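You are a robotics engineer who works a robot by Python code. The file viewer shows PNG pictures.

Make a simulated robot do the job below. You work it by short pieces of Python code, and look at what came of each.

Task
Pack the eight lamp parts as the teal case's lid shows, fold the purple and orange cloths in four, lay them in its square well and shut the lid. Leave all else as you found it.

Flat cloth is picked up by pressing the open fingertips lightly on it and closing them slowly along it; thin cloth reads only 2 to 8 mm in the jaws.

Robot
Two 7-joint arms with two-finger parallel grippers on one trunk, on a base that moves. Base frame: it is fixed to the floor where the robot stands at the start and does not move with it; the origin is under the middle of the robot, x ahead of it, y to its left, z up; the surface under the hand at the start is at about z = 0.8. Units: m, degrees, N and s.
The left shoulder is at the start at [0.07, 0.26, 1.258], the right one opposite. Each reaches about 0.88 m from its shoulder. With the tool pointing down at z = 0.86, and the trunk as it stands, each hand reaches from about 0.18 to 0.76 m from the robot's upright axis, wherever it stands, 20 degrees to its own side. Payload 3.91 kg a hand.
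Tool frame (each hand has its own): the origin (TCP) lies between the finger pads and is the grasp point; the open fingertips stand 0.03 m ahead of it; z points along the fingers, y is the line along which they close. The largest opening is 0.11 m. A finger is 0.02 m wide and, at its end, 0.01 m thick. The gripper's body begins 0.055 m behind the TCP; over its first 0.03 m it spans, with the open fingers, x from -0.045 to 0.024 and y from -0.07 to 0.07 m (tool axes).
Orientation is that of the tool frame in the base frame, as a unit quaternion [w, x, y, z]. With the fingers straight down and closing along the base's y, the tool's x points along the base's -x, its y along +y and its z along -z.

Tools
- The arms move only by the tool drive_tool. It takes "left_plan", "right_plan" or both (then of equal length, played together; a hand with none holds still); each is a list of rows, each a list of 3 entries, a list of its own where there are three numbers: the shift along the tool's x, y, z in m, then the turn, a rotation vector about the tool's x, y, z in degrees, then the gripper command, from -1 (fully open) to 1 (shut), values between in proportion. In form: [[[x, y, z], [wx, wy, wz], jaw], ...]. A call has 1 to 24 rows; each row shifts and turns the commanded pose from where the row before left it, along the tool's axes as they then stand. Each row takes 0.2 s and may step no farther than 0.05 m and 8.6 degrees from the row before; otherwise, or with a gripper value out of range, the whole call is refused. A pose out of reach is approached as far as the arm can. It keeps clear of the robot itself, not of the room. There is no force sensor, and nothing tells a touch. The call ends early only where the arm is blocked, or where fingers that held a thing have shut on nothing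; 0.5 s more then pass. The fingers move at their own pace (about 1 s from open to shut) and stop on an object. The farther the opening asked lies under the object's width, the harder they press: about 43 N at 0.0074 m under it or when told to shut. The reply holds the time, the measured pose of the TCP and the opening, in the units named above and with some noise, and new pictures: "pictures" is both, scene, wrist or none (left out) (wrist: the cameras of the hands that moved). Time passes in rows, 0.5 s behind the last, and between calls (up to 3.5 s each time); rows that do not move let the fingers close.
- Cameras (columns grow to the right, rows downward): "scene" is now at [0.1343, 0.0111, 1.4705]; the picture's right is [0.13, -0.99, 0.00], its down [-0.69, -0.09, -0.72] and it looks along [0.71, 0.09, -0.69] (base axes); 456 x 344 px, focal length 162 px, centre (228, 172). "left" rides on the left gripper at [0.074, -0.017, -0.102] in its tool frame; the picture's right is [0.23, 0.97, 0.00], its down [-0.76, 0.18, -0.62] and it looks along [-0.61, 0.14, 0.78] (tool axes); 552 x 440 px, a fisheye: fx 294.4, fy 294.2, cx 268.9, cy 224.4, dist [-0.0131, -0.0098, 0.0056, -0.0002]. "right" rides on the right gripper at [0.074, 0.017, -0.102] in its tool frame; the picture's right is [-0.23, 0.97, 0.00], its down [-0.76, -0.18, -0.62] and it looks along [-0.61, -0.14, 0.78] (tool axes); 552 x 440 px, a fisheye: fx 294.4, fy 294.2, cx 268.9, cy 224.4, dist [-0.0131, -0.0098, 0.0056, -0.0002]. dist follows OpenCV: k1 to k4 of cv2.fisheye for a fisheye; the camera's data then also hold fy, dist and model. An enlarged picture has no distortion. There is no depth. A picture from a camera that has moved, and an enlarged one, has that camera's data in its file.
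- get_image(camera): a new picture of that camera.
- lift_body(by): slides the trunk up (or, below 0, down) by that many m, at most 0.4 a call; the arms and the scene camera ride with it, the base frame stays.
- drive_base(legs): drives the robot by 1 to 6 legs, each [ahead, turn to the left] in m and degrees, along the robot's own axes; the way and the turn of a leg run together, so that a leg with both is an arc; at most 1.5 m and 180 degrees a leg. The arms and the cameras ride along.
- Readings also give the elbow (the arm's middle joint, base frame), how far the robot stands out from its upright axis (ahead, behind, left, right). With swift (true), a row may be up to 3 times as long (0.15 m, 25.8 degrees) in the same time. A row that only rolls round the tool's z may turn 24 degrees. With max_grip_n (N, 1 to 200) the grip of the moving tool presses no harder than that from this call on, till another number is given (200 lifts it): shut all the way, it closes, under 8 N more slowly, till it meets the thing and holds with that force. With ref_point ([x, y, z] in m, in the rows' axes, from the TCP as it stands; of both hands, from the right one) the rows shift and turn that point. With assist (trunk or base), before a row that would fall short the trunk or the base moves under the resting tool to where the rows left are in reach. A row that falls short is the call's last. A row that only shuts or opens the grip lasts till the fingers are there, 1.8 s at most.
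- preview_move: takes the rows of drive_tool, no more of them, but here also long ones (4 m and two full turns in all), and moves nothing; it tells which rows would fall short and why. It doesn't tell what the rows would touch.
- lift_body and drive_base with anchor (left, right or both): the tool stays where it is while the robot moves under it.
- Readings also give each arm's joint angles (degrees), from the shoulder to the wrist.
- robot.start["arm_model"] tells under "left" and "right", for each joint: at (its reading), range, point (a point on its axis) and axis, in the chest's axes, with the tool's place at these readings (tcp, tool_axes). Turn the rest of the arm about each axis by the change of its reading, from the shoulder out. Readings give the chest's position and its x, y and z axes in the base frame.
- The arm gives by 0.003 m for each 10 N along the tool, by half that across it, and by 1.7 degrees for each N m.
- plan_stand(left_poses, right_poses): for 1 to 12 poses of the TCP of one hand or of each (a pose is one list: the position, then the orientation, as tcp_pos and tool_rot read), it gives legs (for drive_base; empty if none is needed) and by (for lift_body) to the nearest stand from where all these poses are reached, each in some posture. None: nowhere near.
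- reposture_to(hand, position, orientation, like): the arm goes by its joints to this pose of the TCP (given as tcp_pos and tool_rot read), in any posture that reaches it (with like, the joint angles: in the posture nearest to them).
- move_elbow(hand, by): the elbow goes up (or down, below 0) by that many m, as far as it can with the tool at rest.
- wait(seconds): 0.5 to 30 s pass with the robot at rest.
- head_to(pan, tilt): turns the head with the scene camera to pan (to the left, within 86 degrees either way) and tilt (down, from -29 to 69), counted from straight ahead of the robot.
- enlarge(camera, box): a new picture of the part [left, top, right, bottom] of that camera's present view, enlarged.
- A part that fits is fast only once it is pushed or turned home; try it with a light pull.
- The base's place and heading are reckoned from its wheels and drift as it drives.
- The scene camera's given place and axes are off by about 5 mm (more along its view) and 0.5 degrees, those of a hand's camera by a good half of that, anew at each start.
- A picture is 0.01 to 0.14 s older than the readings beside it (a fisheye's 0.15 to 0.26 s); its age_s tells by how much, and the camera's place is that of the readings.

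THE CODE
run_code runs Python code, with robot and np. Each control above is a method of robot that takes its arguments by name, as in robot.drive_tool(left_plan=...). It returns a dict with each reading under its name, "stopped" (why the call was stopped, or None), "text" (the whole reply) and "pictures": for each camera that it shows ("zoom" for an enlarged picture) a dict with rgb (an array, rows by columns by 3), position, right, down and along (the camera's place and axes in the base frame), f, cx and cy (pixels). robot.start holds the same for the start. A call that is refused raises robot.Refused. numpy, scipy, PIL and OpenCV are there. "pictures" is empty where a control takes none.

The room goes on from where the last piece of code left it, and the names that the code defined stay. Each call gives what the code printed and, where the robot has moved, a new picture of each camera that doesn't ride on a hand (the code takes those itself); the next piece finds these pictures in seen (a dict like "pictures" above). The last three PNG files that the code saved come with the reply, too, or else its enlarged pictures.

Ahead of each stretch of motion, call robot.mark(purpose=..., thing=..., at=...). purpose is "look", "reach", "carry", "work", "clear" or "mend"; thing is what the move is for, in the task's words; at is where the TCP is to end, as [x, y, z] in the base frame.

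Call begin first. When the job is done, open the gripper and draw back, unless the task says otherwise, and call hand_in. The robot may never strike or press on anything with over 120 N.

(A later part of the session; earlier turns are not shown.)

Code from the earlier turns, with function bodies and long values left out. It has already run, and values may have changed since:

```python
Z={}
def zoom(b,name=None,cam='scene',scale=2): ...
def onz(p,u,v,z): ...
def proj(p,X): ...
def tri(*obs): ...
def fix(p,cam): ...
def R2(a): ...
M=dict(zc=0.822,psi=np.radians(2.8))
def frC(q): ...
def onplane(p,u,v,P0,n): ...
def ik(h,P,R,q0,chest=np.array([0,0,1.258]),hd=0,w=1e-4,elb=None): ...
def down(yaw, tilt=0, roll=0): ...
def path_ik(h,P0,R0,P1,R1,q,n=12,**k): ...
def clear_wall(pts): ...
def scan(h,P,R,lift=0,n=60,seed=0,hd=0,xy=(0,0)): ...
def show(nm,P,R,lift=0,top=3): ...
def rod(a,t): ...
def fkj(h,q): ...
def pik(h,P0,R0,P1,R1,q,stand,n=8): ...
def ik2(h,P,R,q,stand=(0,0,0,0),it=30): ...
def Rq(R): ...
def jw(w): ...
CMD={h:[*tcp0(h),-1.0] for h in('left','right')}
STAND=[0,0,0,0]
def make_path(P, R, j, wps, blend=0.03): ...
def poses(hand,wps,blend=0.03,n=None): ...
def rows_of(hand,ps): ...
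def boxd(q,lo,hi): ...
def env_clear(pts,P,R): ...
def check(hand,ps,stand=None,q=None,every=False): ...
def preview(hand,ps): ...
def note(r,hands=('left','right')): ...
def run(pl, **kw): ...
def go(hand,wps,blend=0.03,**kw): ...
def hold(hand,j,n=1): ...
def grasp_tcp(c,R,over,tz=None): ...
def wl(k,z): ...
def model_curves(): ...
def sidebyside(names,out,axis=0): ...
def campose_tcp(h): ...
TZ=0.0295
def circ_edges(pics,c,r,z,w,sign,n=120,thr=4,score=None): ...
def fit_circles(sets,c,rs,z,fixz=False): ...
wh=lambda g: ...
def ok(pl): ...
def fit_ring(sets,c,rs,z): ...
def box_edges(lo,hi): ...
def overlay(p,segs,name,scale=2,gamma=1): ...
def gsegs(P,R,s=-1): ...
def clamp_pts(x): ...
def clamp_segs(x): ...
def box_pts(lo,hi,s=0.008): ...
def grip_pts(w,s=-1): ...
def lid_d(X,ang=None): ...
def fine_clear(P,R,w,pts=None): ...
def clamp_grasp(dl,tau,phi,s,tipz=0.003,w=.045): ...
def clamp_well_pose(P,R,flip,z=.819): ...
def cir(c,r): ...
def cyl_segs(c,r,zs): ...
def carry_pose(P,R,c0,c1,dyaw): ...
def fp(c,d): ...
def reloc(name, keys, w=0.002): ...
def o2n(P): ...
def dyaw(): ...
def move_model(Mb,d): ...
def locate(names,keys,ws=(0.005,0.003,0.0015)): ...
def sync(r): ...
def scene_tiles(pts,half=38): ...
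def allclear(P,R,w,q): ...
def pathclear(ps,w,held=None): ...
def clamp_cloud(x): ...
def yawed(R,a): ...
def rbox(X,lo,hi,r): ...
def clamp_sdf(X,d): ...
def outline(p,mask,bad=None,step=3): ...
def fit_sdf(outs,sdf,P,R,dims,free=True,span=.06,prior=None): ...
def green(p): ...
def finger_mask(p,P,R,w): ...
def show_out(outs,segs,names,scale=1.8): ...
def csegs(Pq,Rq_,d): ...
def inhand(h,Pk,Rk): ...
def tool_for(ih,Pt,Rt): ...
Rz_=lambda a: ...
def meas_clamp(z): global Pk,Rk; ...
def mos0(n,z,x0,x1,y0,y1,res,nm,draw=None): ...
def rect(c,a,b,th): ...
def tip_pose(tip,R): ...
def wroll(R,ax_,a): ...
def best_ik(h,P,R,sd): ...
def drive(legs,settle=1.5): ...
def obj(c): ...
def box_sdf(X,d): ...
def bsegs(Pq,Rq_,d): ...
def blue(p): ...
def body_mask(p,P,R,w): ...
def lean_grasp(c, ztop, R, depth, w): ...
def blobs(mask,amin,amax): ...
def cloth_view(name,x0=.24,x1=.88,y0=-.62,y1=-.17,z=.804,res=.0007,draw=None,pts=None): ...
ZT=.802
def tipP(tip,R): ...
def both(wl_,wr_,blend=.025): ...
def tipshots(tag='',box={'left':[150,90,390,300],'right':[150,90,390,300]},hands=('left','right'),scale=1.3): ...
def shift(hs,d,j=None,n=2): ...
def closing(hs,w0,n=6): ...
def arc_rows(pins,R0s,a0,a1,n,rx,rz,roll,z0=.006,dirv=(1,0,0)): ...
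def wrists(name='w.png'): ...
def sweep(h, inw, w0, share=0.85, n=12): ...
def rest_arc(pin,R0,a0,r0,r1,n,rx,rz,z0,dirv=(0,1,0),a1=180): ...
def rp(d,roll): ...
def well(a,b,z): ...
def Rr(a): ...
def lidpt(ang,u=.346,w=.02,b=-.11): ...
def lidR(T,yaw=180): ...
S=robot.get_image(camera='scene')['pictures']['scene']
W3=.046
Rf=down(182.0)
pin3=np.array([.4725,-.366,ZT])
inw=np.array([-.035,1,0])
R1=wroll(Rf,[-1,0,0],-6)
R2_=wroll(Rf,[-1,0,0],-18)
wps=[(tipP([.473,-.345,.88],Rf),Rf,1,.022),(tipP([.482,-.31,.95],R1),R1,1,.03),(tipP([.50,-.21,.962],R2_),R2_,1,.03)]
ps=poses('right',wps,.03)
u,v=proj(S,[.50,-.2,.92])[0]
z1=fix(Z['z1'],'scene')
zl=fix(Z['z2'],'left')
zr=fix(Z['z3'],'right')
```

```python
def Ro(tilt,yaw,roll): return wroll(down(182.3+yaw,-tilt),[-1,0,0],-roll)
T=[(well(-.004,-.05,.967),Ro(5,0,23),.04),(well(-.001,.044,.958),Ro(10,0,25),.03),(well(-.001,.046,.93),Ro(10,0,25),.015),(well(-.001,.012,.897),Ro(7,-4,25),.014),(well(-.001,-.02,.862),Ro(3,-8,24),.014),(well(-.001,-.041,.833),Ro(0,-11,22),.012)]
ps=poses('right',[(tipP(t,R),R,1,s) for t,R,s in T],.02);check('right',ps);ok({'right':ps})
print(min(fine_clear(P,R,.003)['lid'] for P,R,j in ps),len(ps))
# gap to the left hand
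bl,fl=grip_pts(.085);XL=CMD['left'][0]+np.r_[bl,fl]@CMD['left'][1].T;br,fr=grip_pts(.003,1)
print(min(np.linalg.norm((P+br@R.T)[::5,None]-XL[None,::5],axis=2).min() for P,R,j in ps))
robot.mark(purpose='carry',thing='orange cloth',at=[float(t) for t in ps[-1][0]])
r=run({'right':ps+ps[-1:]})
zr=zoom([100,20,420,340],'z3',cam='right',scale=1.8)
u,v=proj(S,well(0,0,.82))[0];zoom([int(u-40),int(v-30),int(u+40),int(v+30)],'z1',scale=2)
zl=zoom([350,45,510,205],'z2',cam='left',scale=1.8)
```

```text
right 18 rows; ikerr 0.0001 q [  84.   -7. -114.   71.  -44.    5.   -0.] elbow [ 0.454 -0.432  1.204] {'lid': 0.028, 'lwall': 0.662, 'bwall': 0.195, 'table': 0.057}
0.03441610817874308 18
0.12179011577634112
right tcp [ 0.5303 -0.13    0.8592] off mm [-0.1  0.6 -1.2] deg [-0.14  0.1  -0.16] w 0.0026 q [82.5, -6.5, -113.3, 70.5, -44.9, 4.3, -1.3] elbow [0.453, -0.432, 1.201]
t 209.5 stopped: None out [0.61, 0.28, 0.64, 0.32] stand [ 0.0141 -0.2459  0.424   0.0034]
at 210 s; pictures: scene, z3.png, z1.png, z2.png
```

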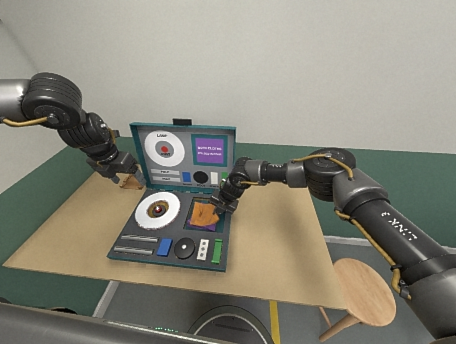

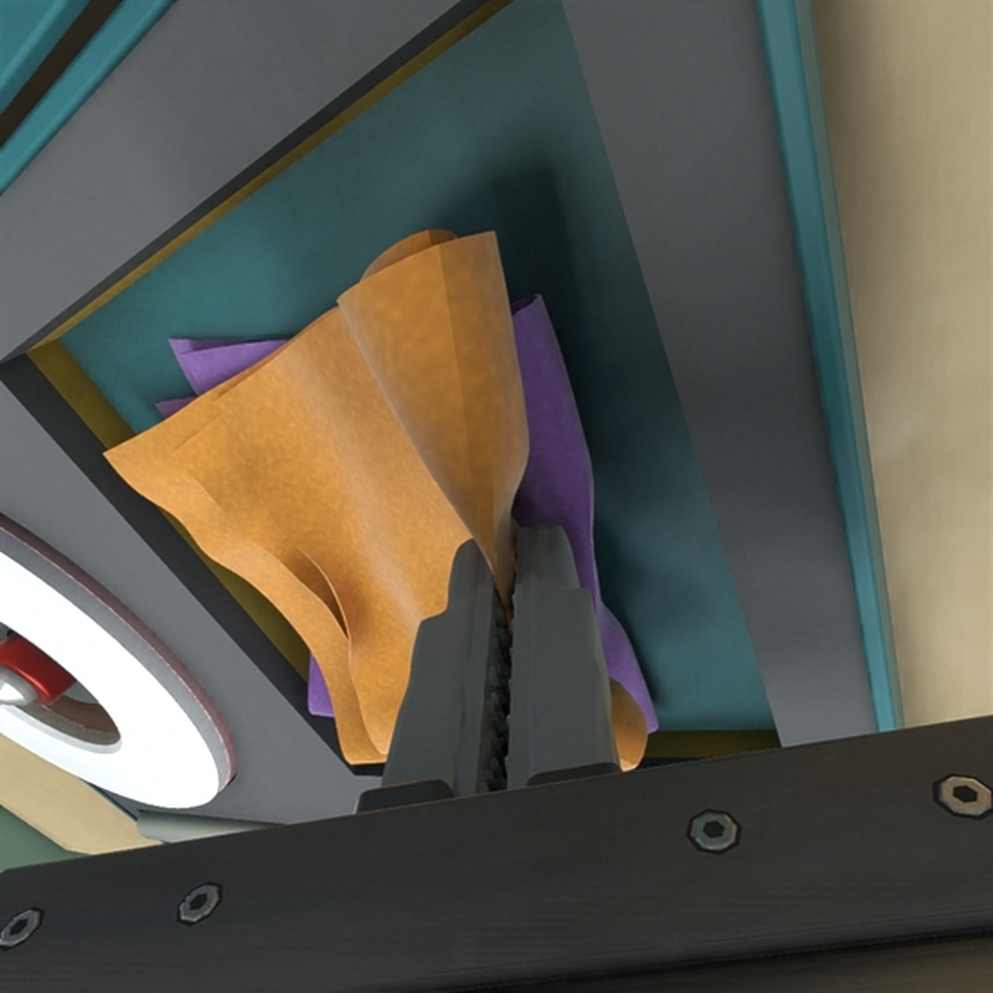

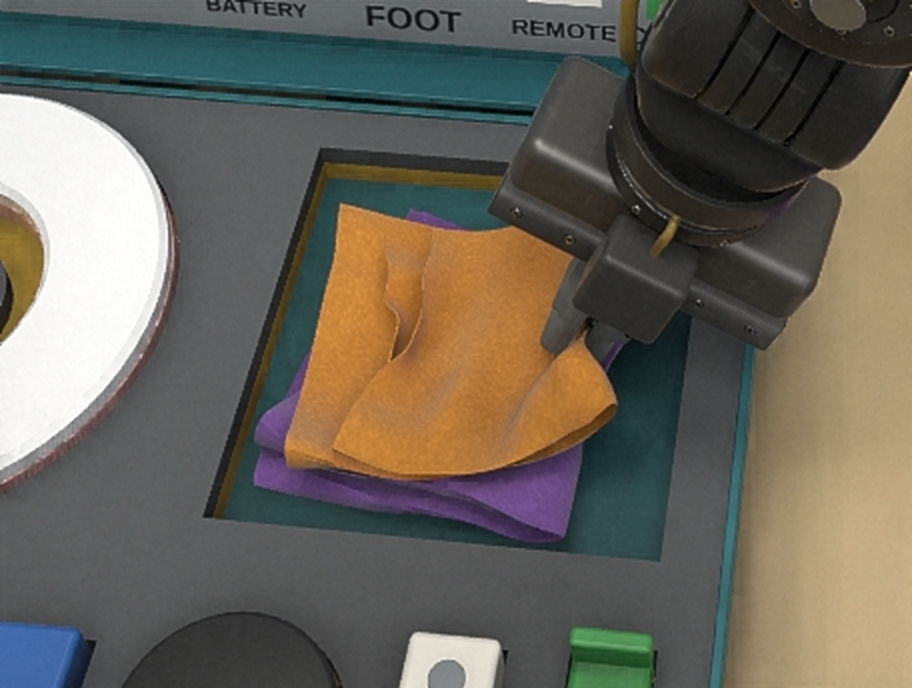

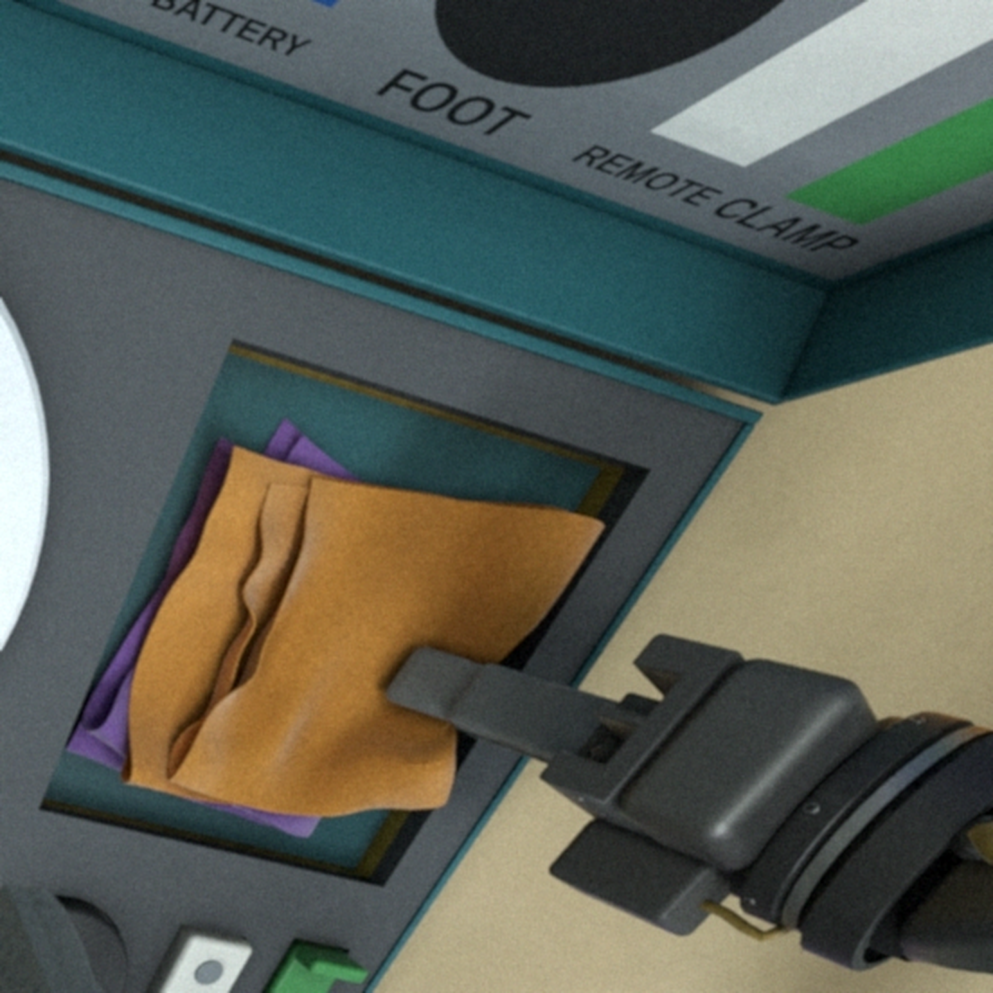

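```python
T=[(well(-.001,-.041,.829),21,1),(well(-.001,-.040,.829),18,jw(.014)),(well(-.001,-.039,.830),15,jw(.026)),(well(-.001,-.039,.834),13,jw(.036)),(well(-.001,-.041,.845),12,jw(.04)),(well(-.002,-.048,.866),12,jw(.04)),(well(-.005,-.07,.895),12,jw(.04)),(well(-.012,-.105,.92),11,jw(.04)),(well(-.018,-.125,.928),10,jw(.04))]
ps=[(tipP(t,Ro(0,-11,a)),Ro(0,-11,a),j) for t,a,j in T];check('right',ps);ok({'right':ps})
robot.mark(purpose='clear',thing='orange cloth',at=[float(t) for t in ps[-1][0]])
r=run({'right':ps+ps[-1:]})
zr=zoom([50,20,270,240],'z3',cam='right',scale=1.8)
u,v=proj(S,well(0,0,.82))[0];zoom([int(u-40),int(v-30),int(u+40),int(v+30)],'z1',scale=2)
zl=zoom([350,45,510,205],'z2',cam='left',scale=1.8)
```

```text
right 9 rows; ikerr 0.0000 q [  96.    0. -109.   88.  -61.    7.    9.] elbow [ 0.463 -0.474  1.292] {'lid': 0.027, 'lwall': 0.722, 'bwall': 0.195, 'table': 0.054}
right tcp [ 0.5167 -0.2091  0.9557] off mm [-0.1  0.2 -1.4] deg [ 0.01 -0.06 -0.17] w 0.0396 q [96.7, -0.1, -110.3, 88.6, -59.8, 7.0, 9.3] elbow [0.462, -0.473, 1.294]
t 212.0 stopped: None out [0.6, 0.28, 0.64, 0.32] stand [ 0.0142 -0.2457  0.424   0.0026]
at 212 s; pictures: scene, z3.png, z1.png, z2.png
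```

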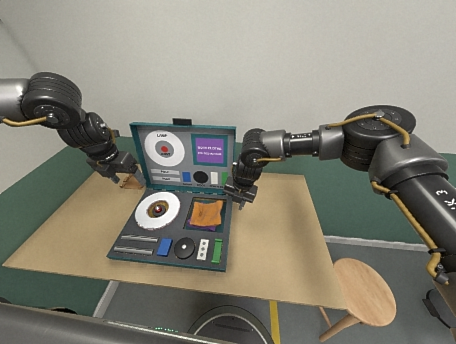

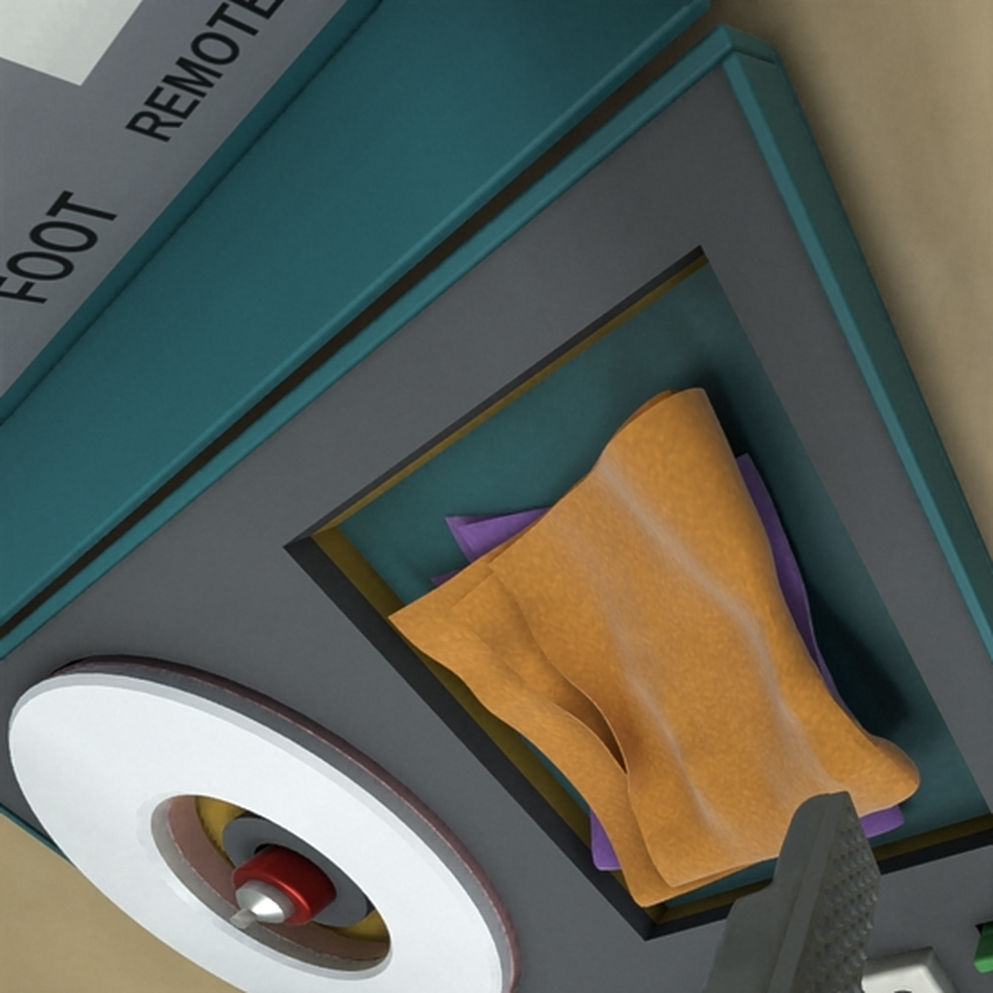

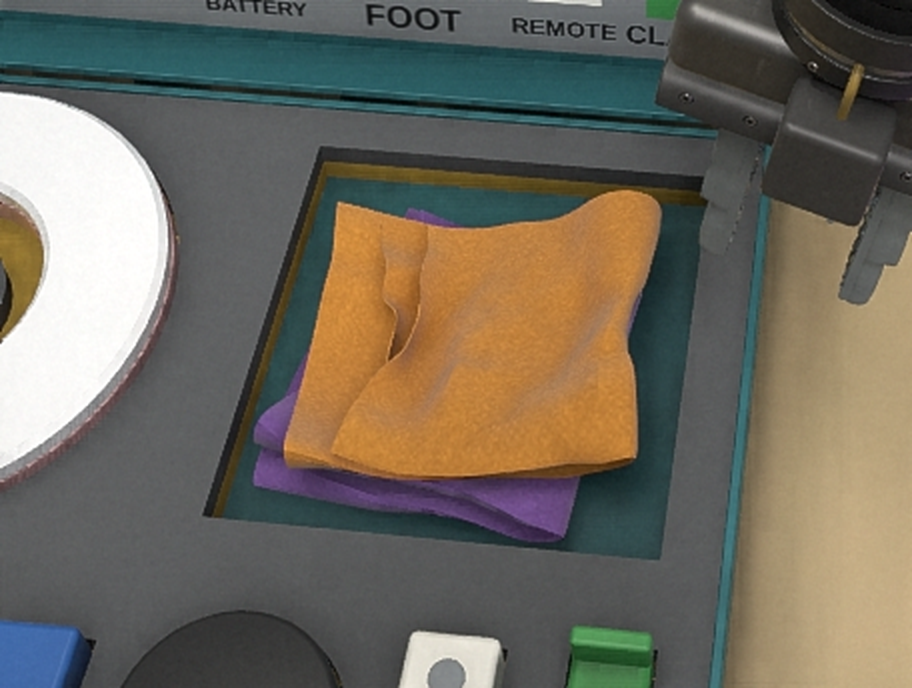

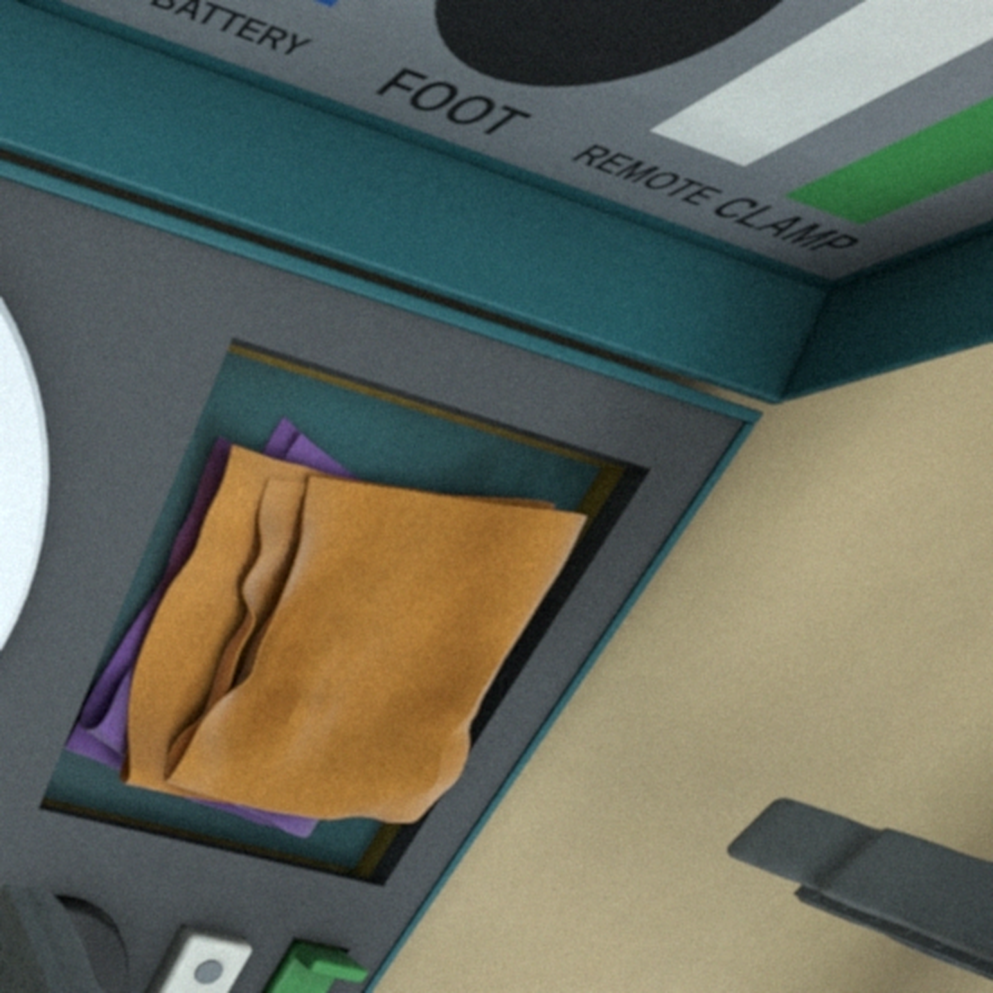

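```python
z1=fix(Z['z1'],'scene');zl=fix(Z['z2'],'left');zr=fix(Z['z3'],'right')
def inwell(X): return np.r_[(X[:2]-[M['sq_x'],M['sq_y']])@R2(M['psi']),X[2]].round(4)
for n,a,b,c in [('bot far',(338,202),(232,446),(389,615)),('3rd far',(380,223),(268,478),None),('top far',(427,227),(308,474),(489,562)),('bot near',(288,463),(124,778),(641,906)),('top near',(333,457),(168,778),(674,886)),('spine near',(635,460),(412,820),(918,785)),('spine far',(655,198),(586,515),(700,390)),('curl',(400,355),(236,688),(627,768)),('purple far',(408,209),(287,420),(446,517))]:
    o=[(z1,a[0]/2,a[1]/2),(zl,b[0]/1.8,b[1]/1.8)]+([(zr,c[0]/1.8,c[1]/1.8)] if c else [])
    X,e=tri(*o);print(n,inwell(X),np.round(e,4))
S=robot.get_image(camera='scene')['pictures']['scene']
zoom([120,108,245,202],'z5',scale=2.2)
zoom([100,185,240,290],'z6',scale=2.2)
zt=zoom([165,110,201,137],'z7',scale=2)
```

```text
bot far [0.0573 0.0696 0.8286] [0.0001 0.0005 0.0004]
3rd far [0.0516 0.0503 0.8251] [0.0007 0.0007]
top far [0.0563 0.0322 0.8179] [0.0006 0.0011 0.0006]
bot near [-0.0627  0.0585  0.8368] [0.0027 0.0016 0.0024]
top near [-0.059   0.0408  0.8361] [0.0015 0.0019 0.0011]
spine near [-0.0508 -0.0711  0.8373] [0.0008 0.0004 0.0007]
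spine far [ 0.0659 -0.0665  0.8347] [0.003  0.0015 0.004 ]
curl [-0.0153  0.0272  0.8321] [0.0017 0.0028 0.0014]
purple far [0.0717 0.0444 0.8079] [0.0012 0.0012 0.0003]
at 212 s; pictures: z5.png, z6.png, z7.png
```

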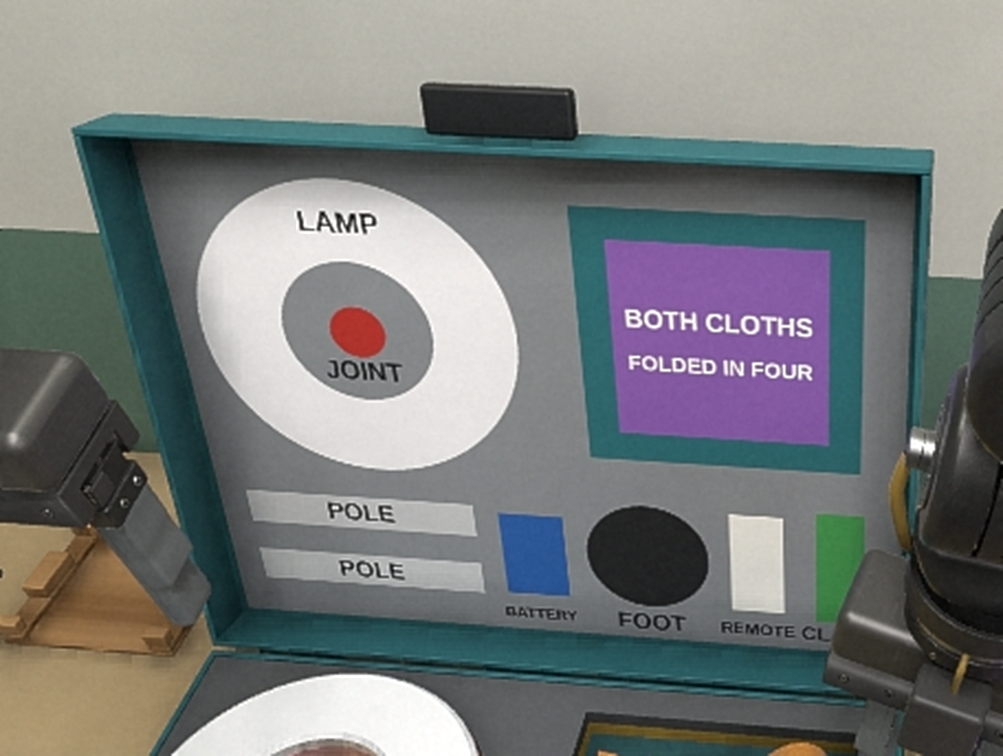

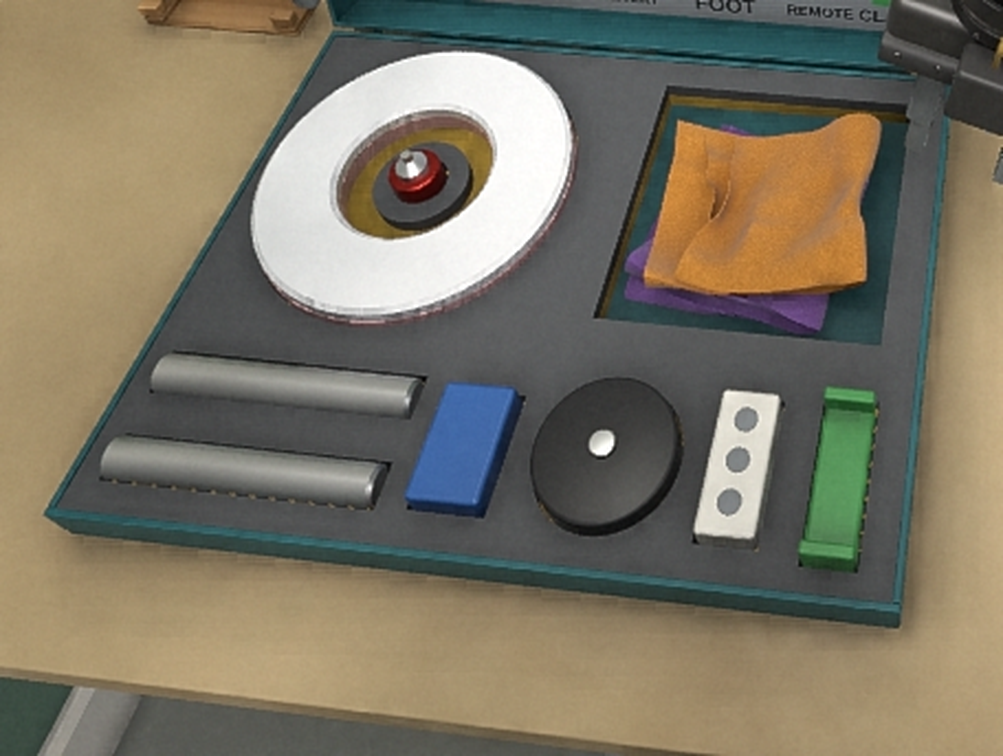

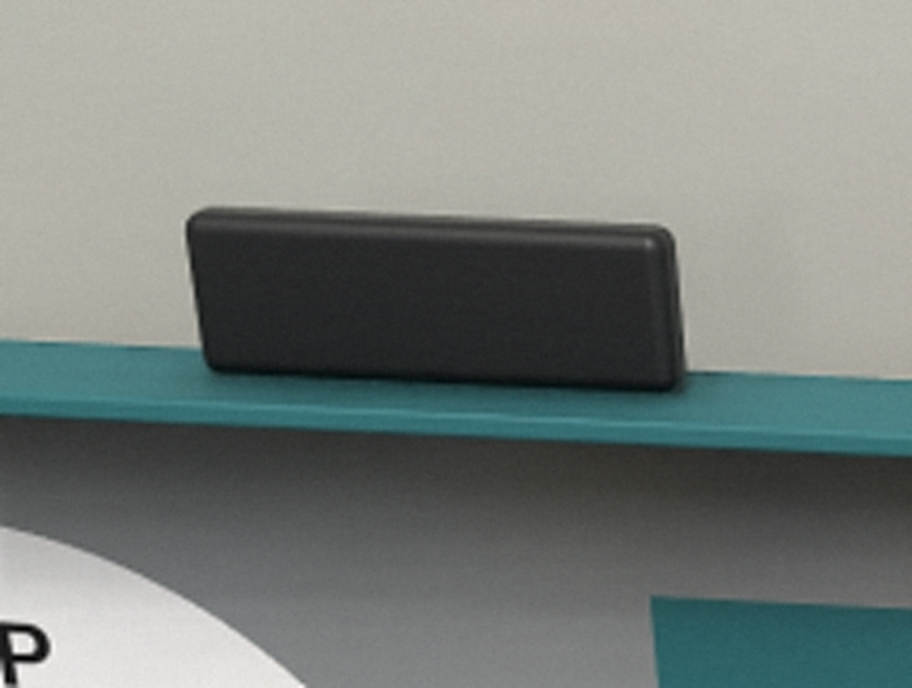

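```python
Rsm=wroll(down(182.3,-6),[1,0,0],-1.0)
print(Rsm.round(3))
aS=.028;bL=.054;wS=.038
def fing(a,b0,b1,z=.822): return [well(a-.01,b0,z),well(a+.01,b0,z),well(a+.01,b1,z),well(a-.01,b1,z),well(a-.01,b0,z)]
dr=[fing(aS,bL,bL+.01),fing(aS,bL-wS-.01,bL-wS)]
overlay(z1,dr,'o1');overlay(zl,dr,'o2',1.6)
c0=well(aS,bL-wS/2,0)
wl_=[(tipP(c0+[-.025,.02,.93],Rsm),Rsm,jw(wS),.045),(tipP(c0+[-.003,0,.88],Rsm),Rsm,jw(wS),.03),(tipP(c0+[0,0,.852],Rsm),Rsm,jw(wS),.016)]
Rpk=down(172)
wr_=[([.47,-.33,.975],Rpk,jw(.04),.045),([.40,-.42,.98],Rpk,jw(.04),.045)]
pl=both(wl_,wr_,.03)
check('left',pl['left']+[(tipP(c0+[0,0,.807],Rsm),Rsm,0)]);check('right',pl['right']);ok(pl)
print({k:round(float(v),3) for k,v in fine_clear(tipP(c0+[0,0,.807],Rsm),Rsm,wS).items()})
print([round(float(np.linalg.norm(a[0]-b[0])),3) for a,b in zip(pl['left'],pl['right'])])
```

```text
[[ 0.994  0.04   0.104]
 [ 0.042 -0.999 -0.013]
 [ 0.104  0.017 -0.994]]
left 11 rows; ikerr 0.0001 q [  88.   22. -123.   91.  -53.   -8.  -19.] elbow [0.441 0.135 1.234] {'lid': 0.01, 'lwall': 0.252, 'bwall': 0.178, 'table': 0.056}
right 10 rows; ikerr 0.0001 q [ 104.   24. -114.  133.  -68.   -2.   24.] elbow [ 0.435 -0.634  1.336] {'lid': 0.093, 'lwall': 0.814, 'bwall': 0.217, 'table': 0.173}
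{'lid': 0.018, 'bwall': 0.19, 'lwall': 0.641, 'rack': 0.302, 'tip': 0.003, 'wlid': 0.099, 'wwall': 0.256}
[0.376, 0.359, 0.345, 0.334, 0.327, 0.33, 0.35, 0.376, 0.405, 0.42]
at 212 s; pictures: scene, o1.png, o2.png
```

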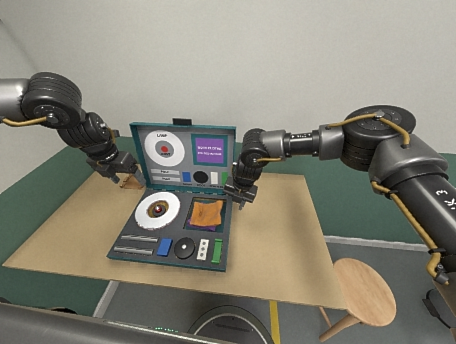

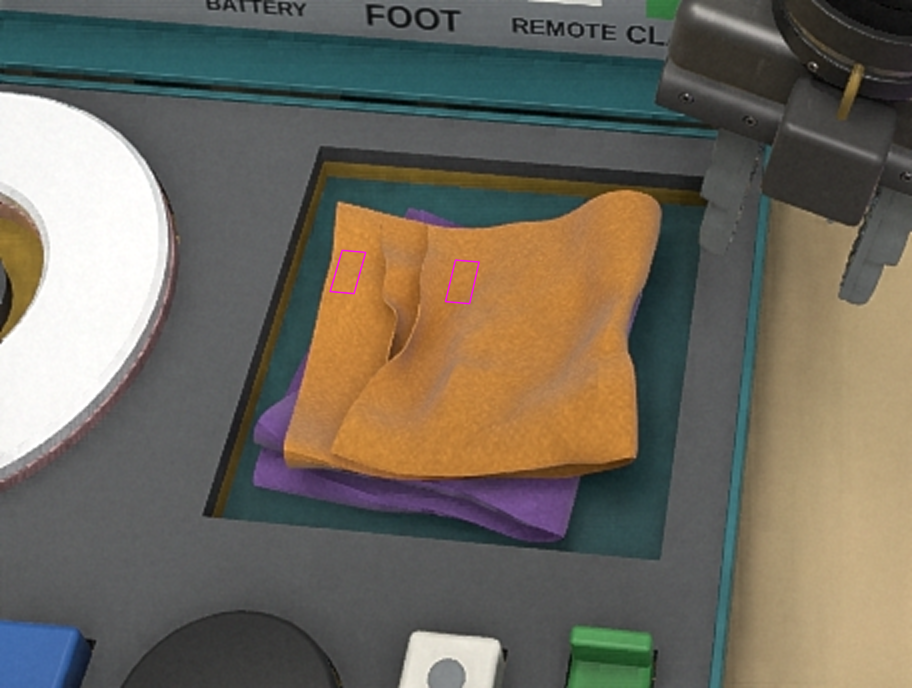

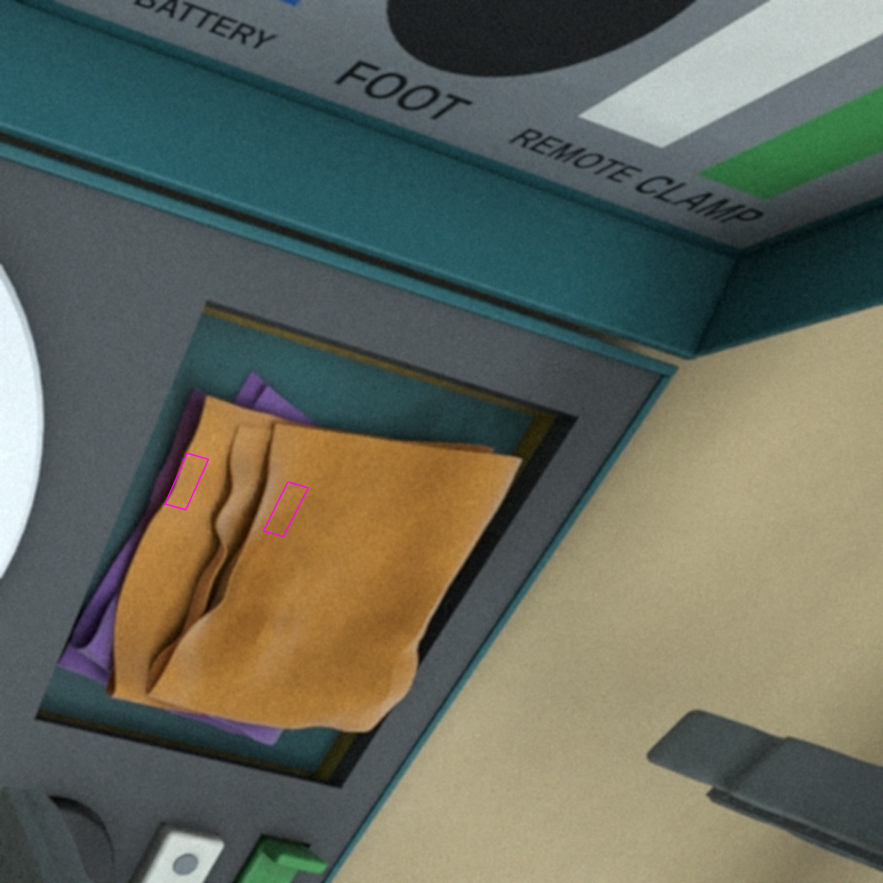

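```python
robot.mark(purpose='reach',thing='orange cloth',at=[float(t) for t in tipP(c0+[0,0,.808],Rsm)])
ex=[(tipP(c0+[0,0,z],Rsm),Rsm,jw(wS)) for z in(.84,.828,.818,.812,.809,.8075,.8075)]
pl['left']=pl['left'][:-1]+ex
ok({'left':pl['left']})
r=run(pl)
zl=zoom([130,60,420,350],'z2',cam='left',scale=1.8)
zoom([int(u-40),int(v-30),int(u+40),int(v+30)],'z1',scale=2);
```

```text
left tcp [ 0.5533 -0.0416  0.8406] off mm [-0.   0.5  3.8] deg [-0.04 -0.1   0.06] w 0.0383 q [89.0, 22.3, -123.2, 92.0, -53.5, -7.4, -18.8] elbow [0.441, 0.137, 1.236]
right tcp [ 0.3988 -0.4196  0.9795] off mm [-1.2  0.4 -0.5] deg [-0.02 -0.34  0.09] w 0.0396 q [104.8, 24.0, -114.8, 133.3, -67.3, -2.7, 24.1] elbow [0.435, -0.631, 1.338]
t 215.7 stopped: None out [0.63, 0.28, 0.46, 0.46] stand [ 0.0131 -0.2464  0.4183  0.001 ]
at 216 s; pictures: scene, z2.png, z1.png
```

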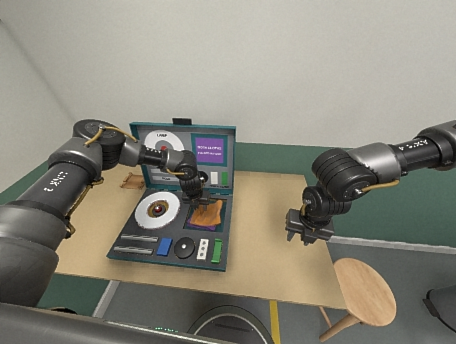

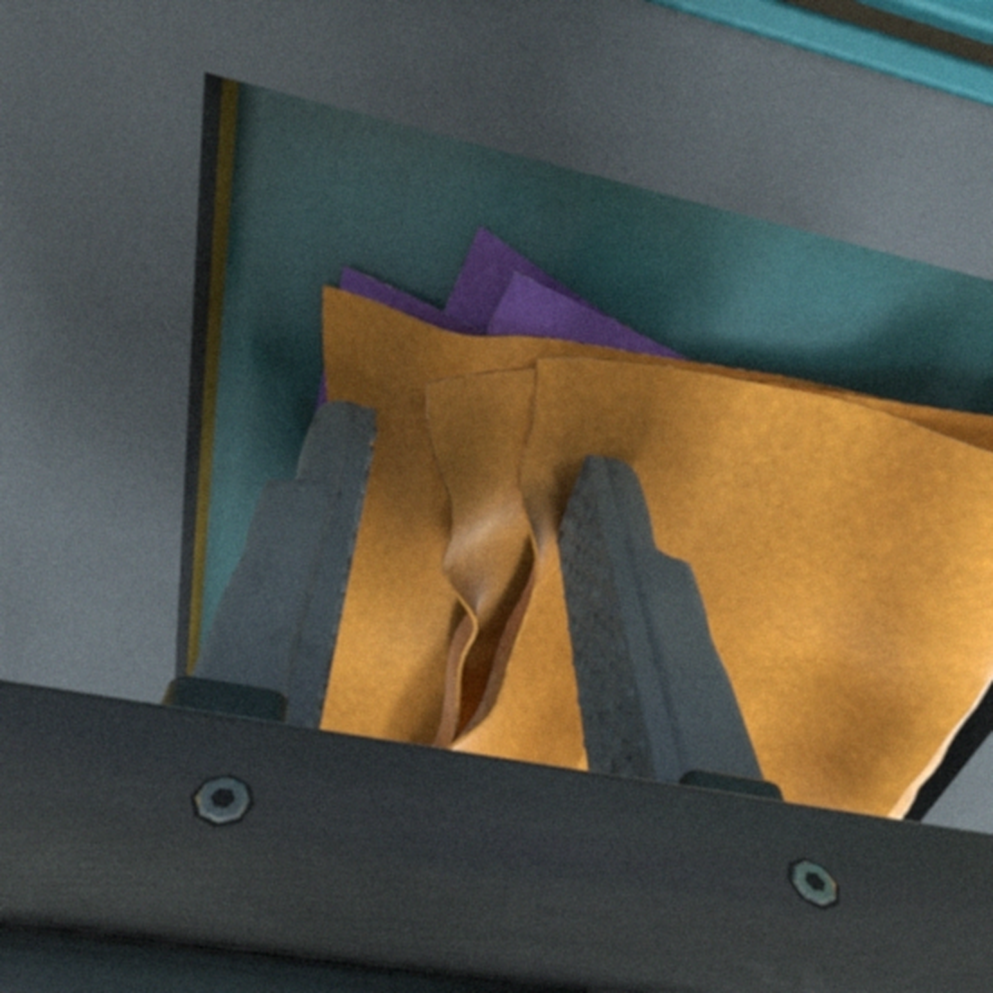

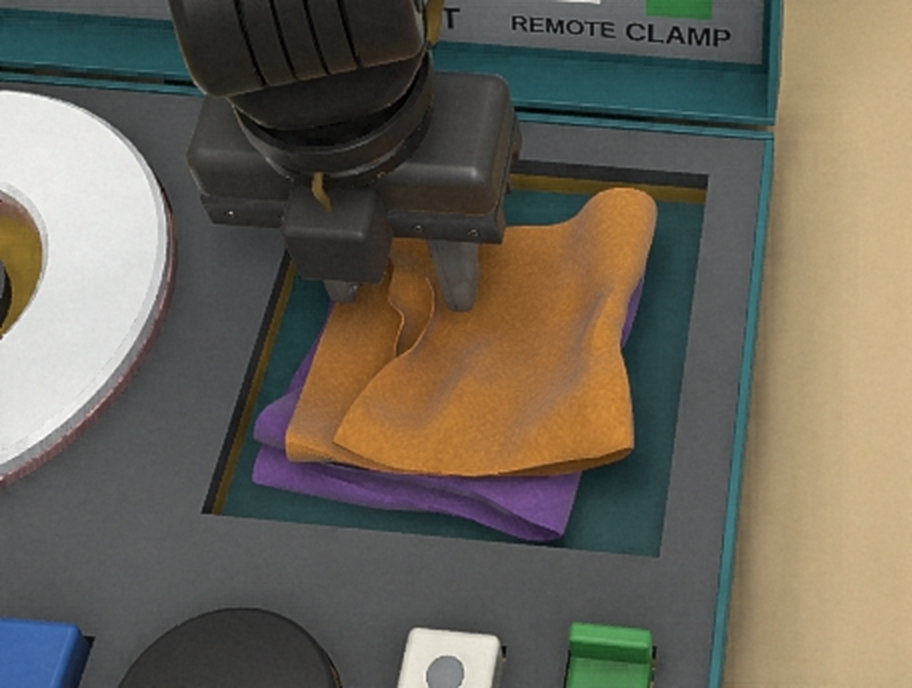

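```python
yb=well(0,1,0)-well(0,0,0)
ps=[(tipP(c0+[0,0,.8097],Rsm),Rsm,jw(wS))]+[(tipP(c0+yb*(wS-w)/2+[0,0,.8097],Rsm),Rsm,jw(w)) for w in np.linspace(wS,.016,7)[1:]]
robot.mark(purpose='work',thing='orange cloth',at=[float(t) for t in ps[-1][0]])
r=run({'left':ps+ps[-1:]})
zl=zoom([130,60,420,350],'z2',cam='left',scale=1.8)
zoom([int(u-40),int(v-30),int(u+40),int(v+30)],'z1',scale=2);
```

```text
left tcp [ 0.5529 -0.0315  0.8412] off mm [ 0.  -0.4  2.2] deg [-0.38 -0.45  0.16] w 0.0156 q [89.2, 24.0, -123.4, 92.9, -52.9, -7.9, -19.8] elbow [0.437, 0.147, 1.237]
t 217.5 stopped: None out [0.63, 0.28, 0.47, 0.46] stand [ 0.0133 -0.2461  0.4183  0.001 ]
at 218 s; pictures: scene, z2.png, z1.png
```

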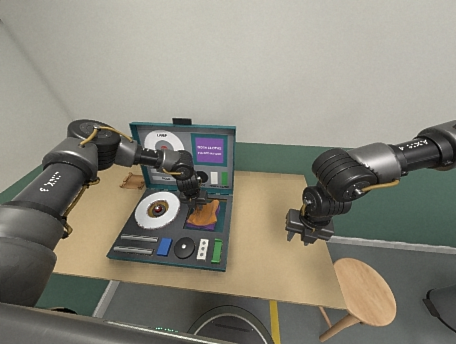

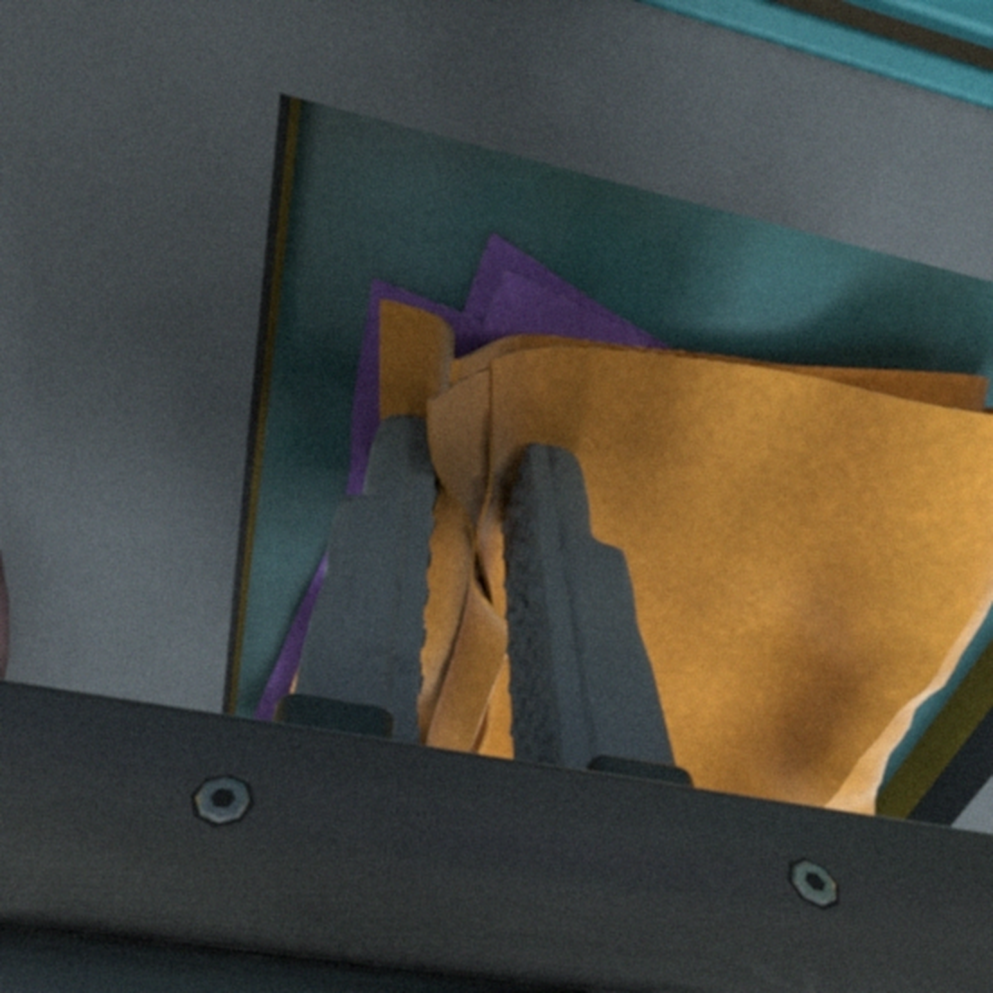

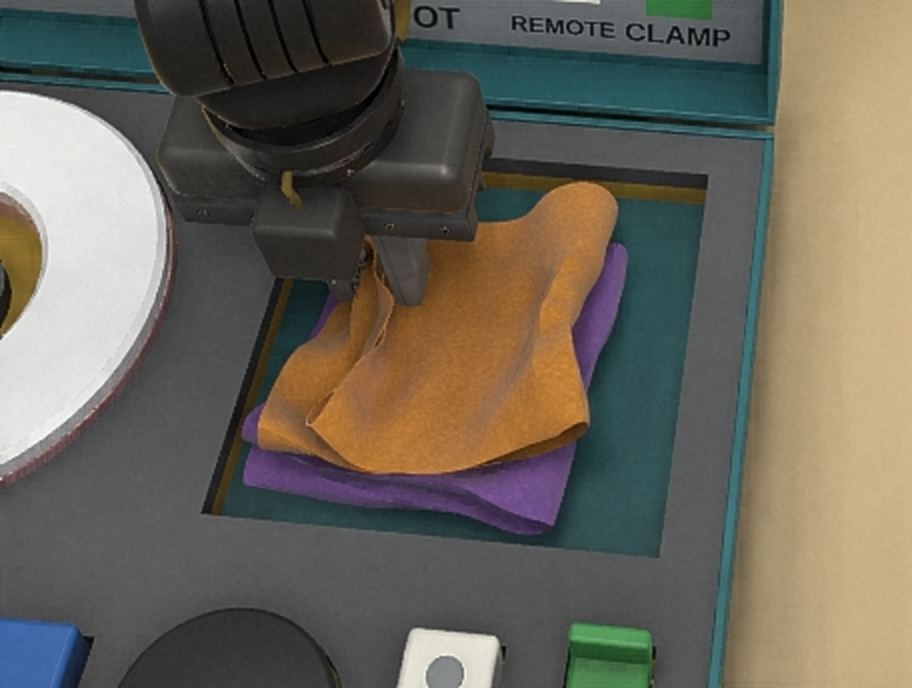

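```python
w1=.031
ps=[(tipP(c0+yb*(wS-w)/2+[0,0,.8102],Rsm),Rsm,jw(w)) for w in np.linspace(.016,w1,5)[1:]]
c1=c0+yb*(wS-w1)/2
ps+=[(tipP(c1+[dx,0,z],Rsm),Rsm,jw(w1)) for dx,z in[(0,.8102),(0,.816),(0,.83),(-.003,.855),(-.008,.885),(-.012,.905)]]
robot.mark(purpose='mend',thing='orange cloth',at=[float(t) for t in ps[-1][0]])
r=run({'left':ps+ps[-1:]})
zl=zoom([160,60,450,350],'z2',cam='left',scale=1.8)
zoom([int(u-40),int(v-30),int(u+40),int(v+30)],'z1',scale=2);
```

```text
left tcp [ 0.5401 -0.0375  0.9351] off mm [-1.1  1.1  0.8] deg [0.07 0.02 0.18] w 0.0315 q [99.9, 26.0, -119.8, 103.9, -61.2, -3.0, -11.7] elbow [0.43, 0.159, 1.304]
t 219.9 stopped: None out [0.62, 0.28, 0.48, 0.46] stand [ 0.0135 -0.2462  0.4183  0.0008]
at 220 s; pictures: scene, z2.png, z1.png
```

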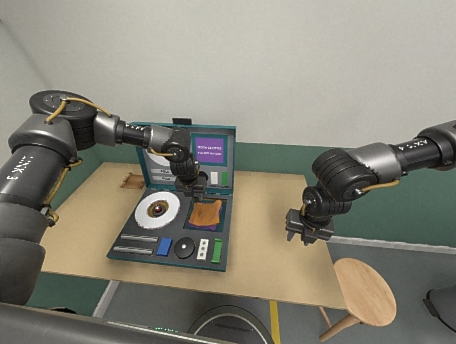

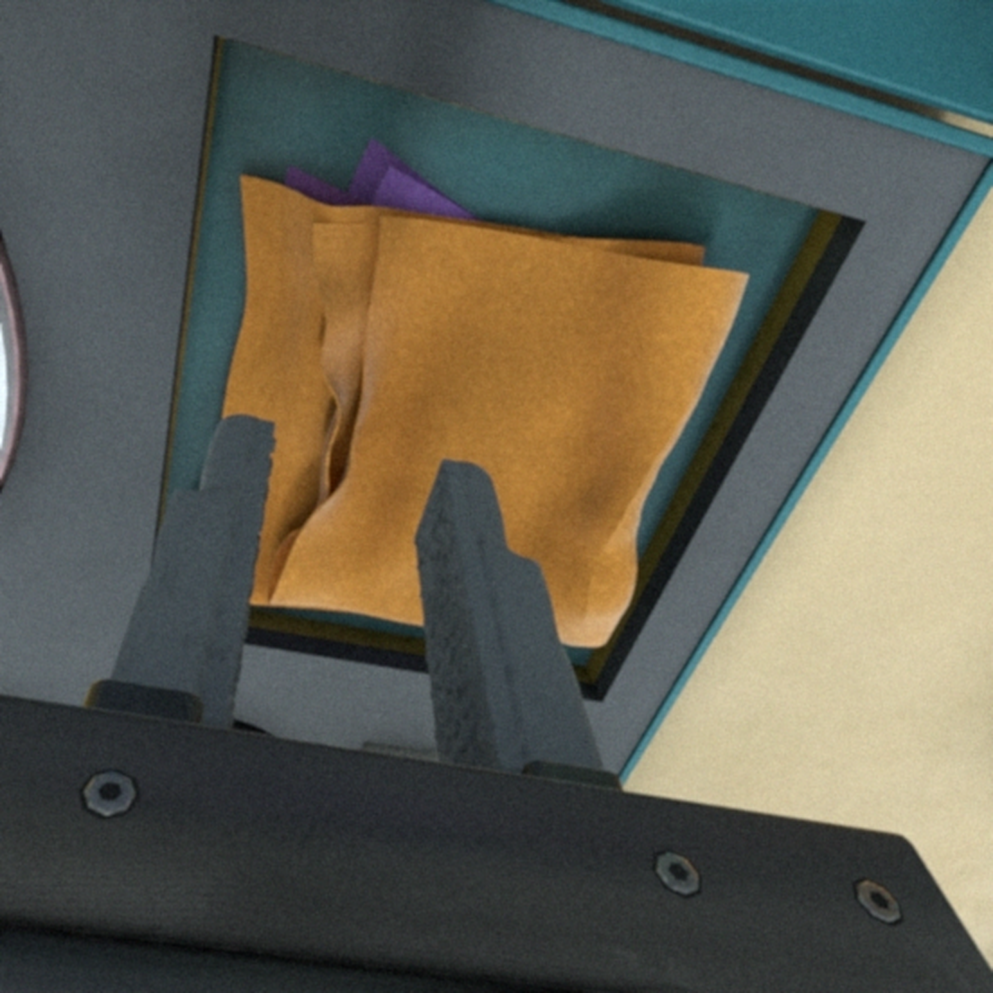

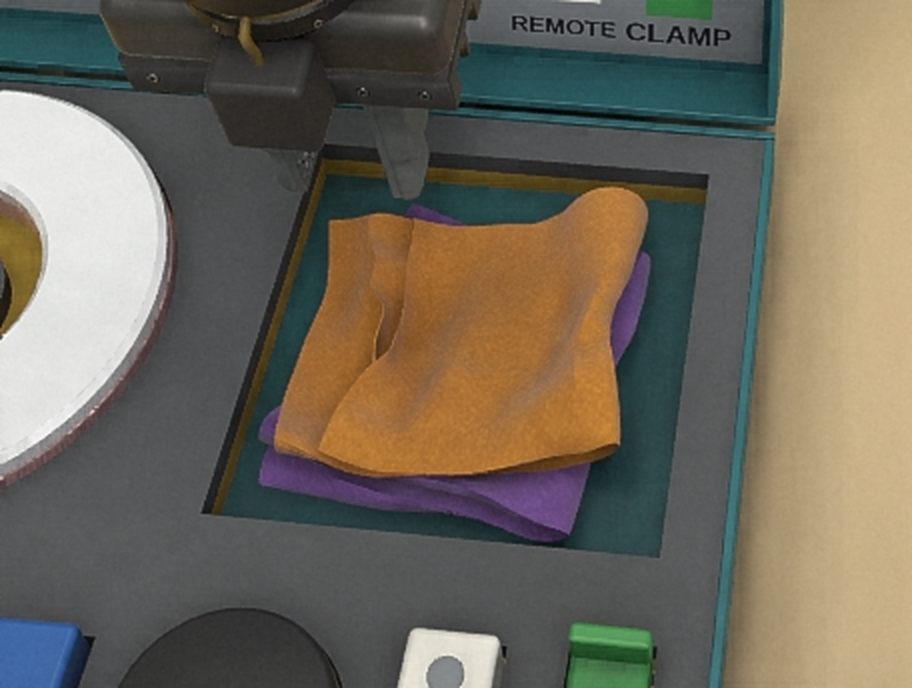

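```python
z1=fix(Z['z1'],'scene');zl=fix(Z['z2'],'left')
for n,a,b in [('bot far',(329,220),(241,176)),('3rd far',(370,217),(314,224)),('top far',(413,219),(380,215)),('top near',(320,447),(271,605)),('spine near',(619,446),(600,645)),('purple',(410,206),(373,140))]:
    X,e=tri((z1,a[0]/2,a[1]/2),(zl,b[0]/1.8,b[1]/1.8));print(n,inwell(X),np.round(e,4))
UP,WP,BP=.346,.025,-.11
def swingpose(ang,T): R=lidR(T);return lidpt(ang,UP,WP,BP)-R[:,2]*.022,R
def Tsch(ang): return float(np.interp(ang,[0,30,60,90,105.5],[-10,-10,6,20,25]))
P0,R0=swingpose(105.5,25)
wps=[([.555,-.01,1.08],lidR(14),jw(.06),.045),([.655,.03,1.215],lidR(23),jw(.09),.045),(P0-R0[:,2]*.04,R0,jw(.09),.025)]
ps=poses('left',wps,.04);q=check('left',ps);ok({'left':ps})
print([round(float(fine_clear(P,R,.09)['lid']),3) for P,R,j in ps],min(fine_clear(P,R,.09)['bwall'] for P,R,j in ps))
sw=[(*swingpose(a,Tsch(a)),1) for a in np.linspace(105.5,0,11)]
for P,R,j in sw:
    q,e,pts=ik2('left',P,R,q,STAND);print(P.round(3),q.round(),round(e,4),pts[3].round(2))
print(robot.preview_move(left_plan=rows_of('left',ps+sw))['text'])
```

```text
bot far [0.0553 0.0756 0.8151] [0.0009 0.0009]
3rd far [0.05   0.0547 0.8276] [0.0009 0.0009]
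top far [0.0552 0.038  0.8211] [0.0006 0.0006]
top near [-0.0613  0.0449  0.8414] [0.0009 0.0009]
spine near [-0.0521 -0.0655  0.8445] [0.0012 0.0012]
purple [0.0709 0.0438 0.808 ] [0. 0.]
left 11 rows; ikerr 0.0000 q [ 122.   22. -121.   66.  -67.   17.  -43.] elbow [0.395 0.133 1.436] {'lid': 0.055, 'lwall': 0.375, 'bwall': 0.044, 'table': 0.175}
[0.062, 0.075, 0.088, 0.099, 0.105, 0.088, 0.071, 0.058, 0.038, 0.023, 0.019] 0.050801495331335655
[0.744 0.043 1.176] [ 118.   21. -122.   63.  -64.   15.  -44.] 0.0 [0.41 0.13 1.41]
[0.684 0.041 1.192] [ 123.   27. -118.   78.  -70.   14.  -37.] 0.0 [0.38 0.16 1.44]
[0.622 0.038 1.197] [ 126.   31. -115.   92.  -75.   15.  -30.] 0.0 [0.36 0.19 1.45]
[0.56  0.036 1.19 ] [ 128.   35. -113.  104.  -78.   18.  -22.] 0.0 [0.34 0.21 1.45]
[0.501 0.034 1.171] [ 128.   39. -111.  116.  -79.   21.  -14.] 0.0 [0.33 0.23 1.44]
[0.447 0.031 1.142] [ 127.   42. -110.  126.  -78.   23.   -6.] 0.0001 [0.33 0.25 1.43]
[0.399 0.029 1.102] [ 123.   43. -110.  135.  -75.   22.    1.] 0.0 [0.33 0.25 1.41]
[0.359 0.028 1.054] [ 116.   43. -112.  140.  -72.   18.    6.] 0.0001 [0.35 0.26 1.38]
[0.327 0.027 0.999] [ 124.   31. -145.  142.  -44.    5.    6.] 0.0035 [0.37 0.2  1.43]
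[0.306 0.026 0.939] [ 112.   30. -145.  142.  -45.   -8.    6.] 0.0028 [0.4  0.19 1.36]
[0.295 0.025 0.876] [  99.   30. -145.  138.  -45.  -18.    3.] 0.0 [0.42 0.19 1.29]
every row is in reach
at 220 s; pictures: scene
```

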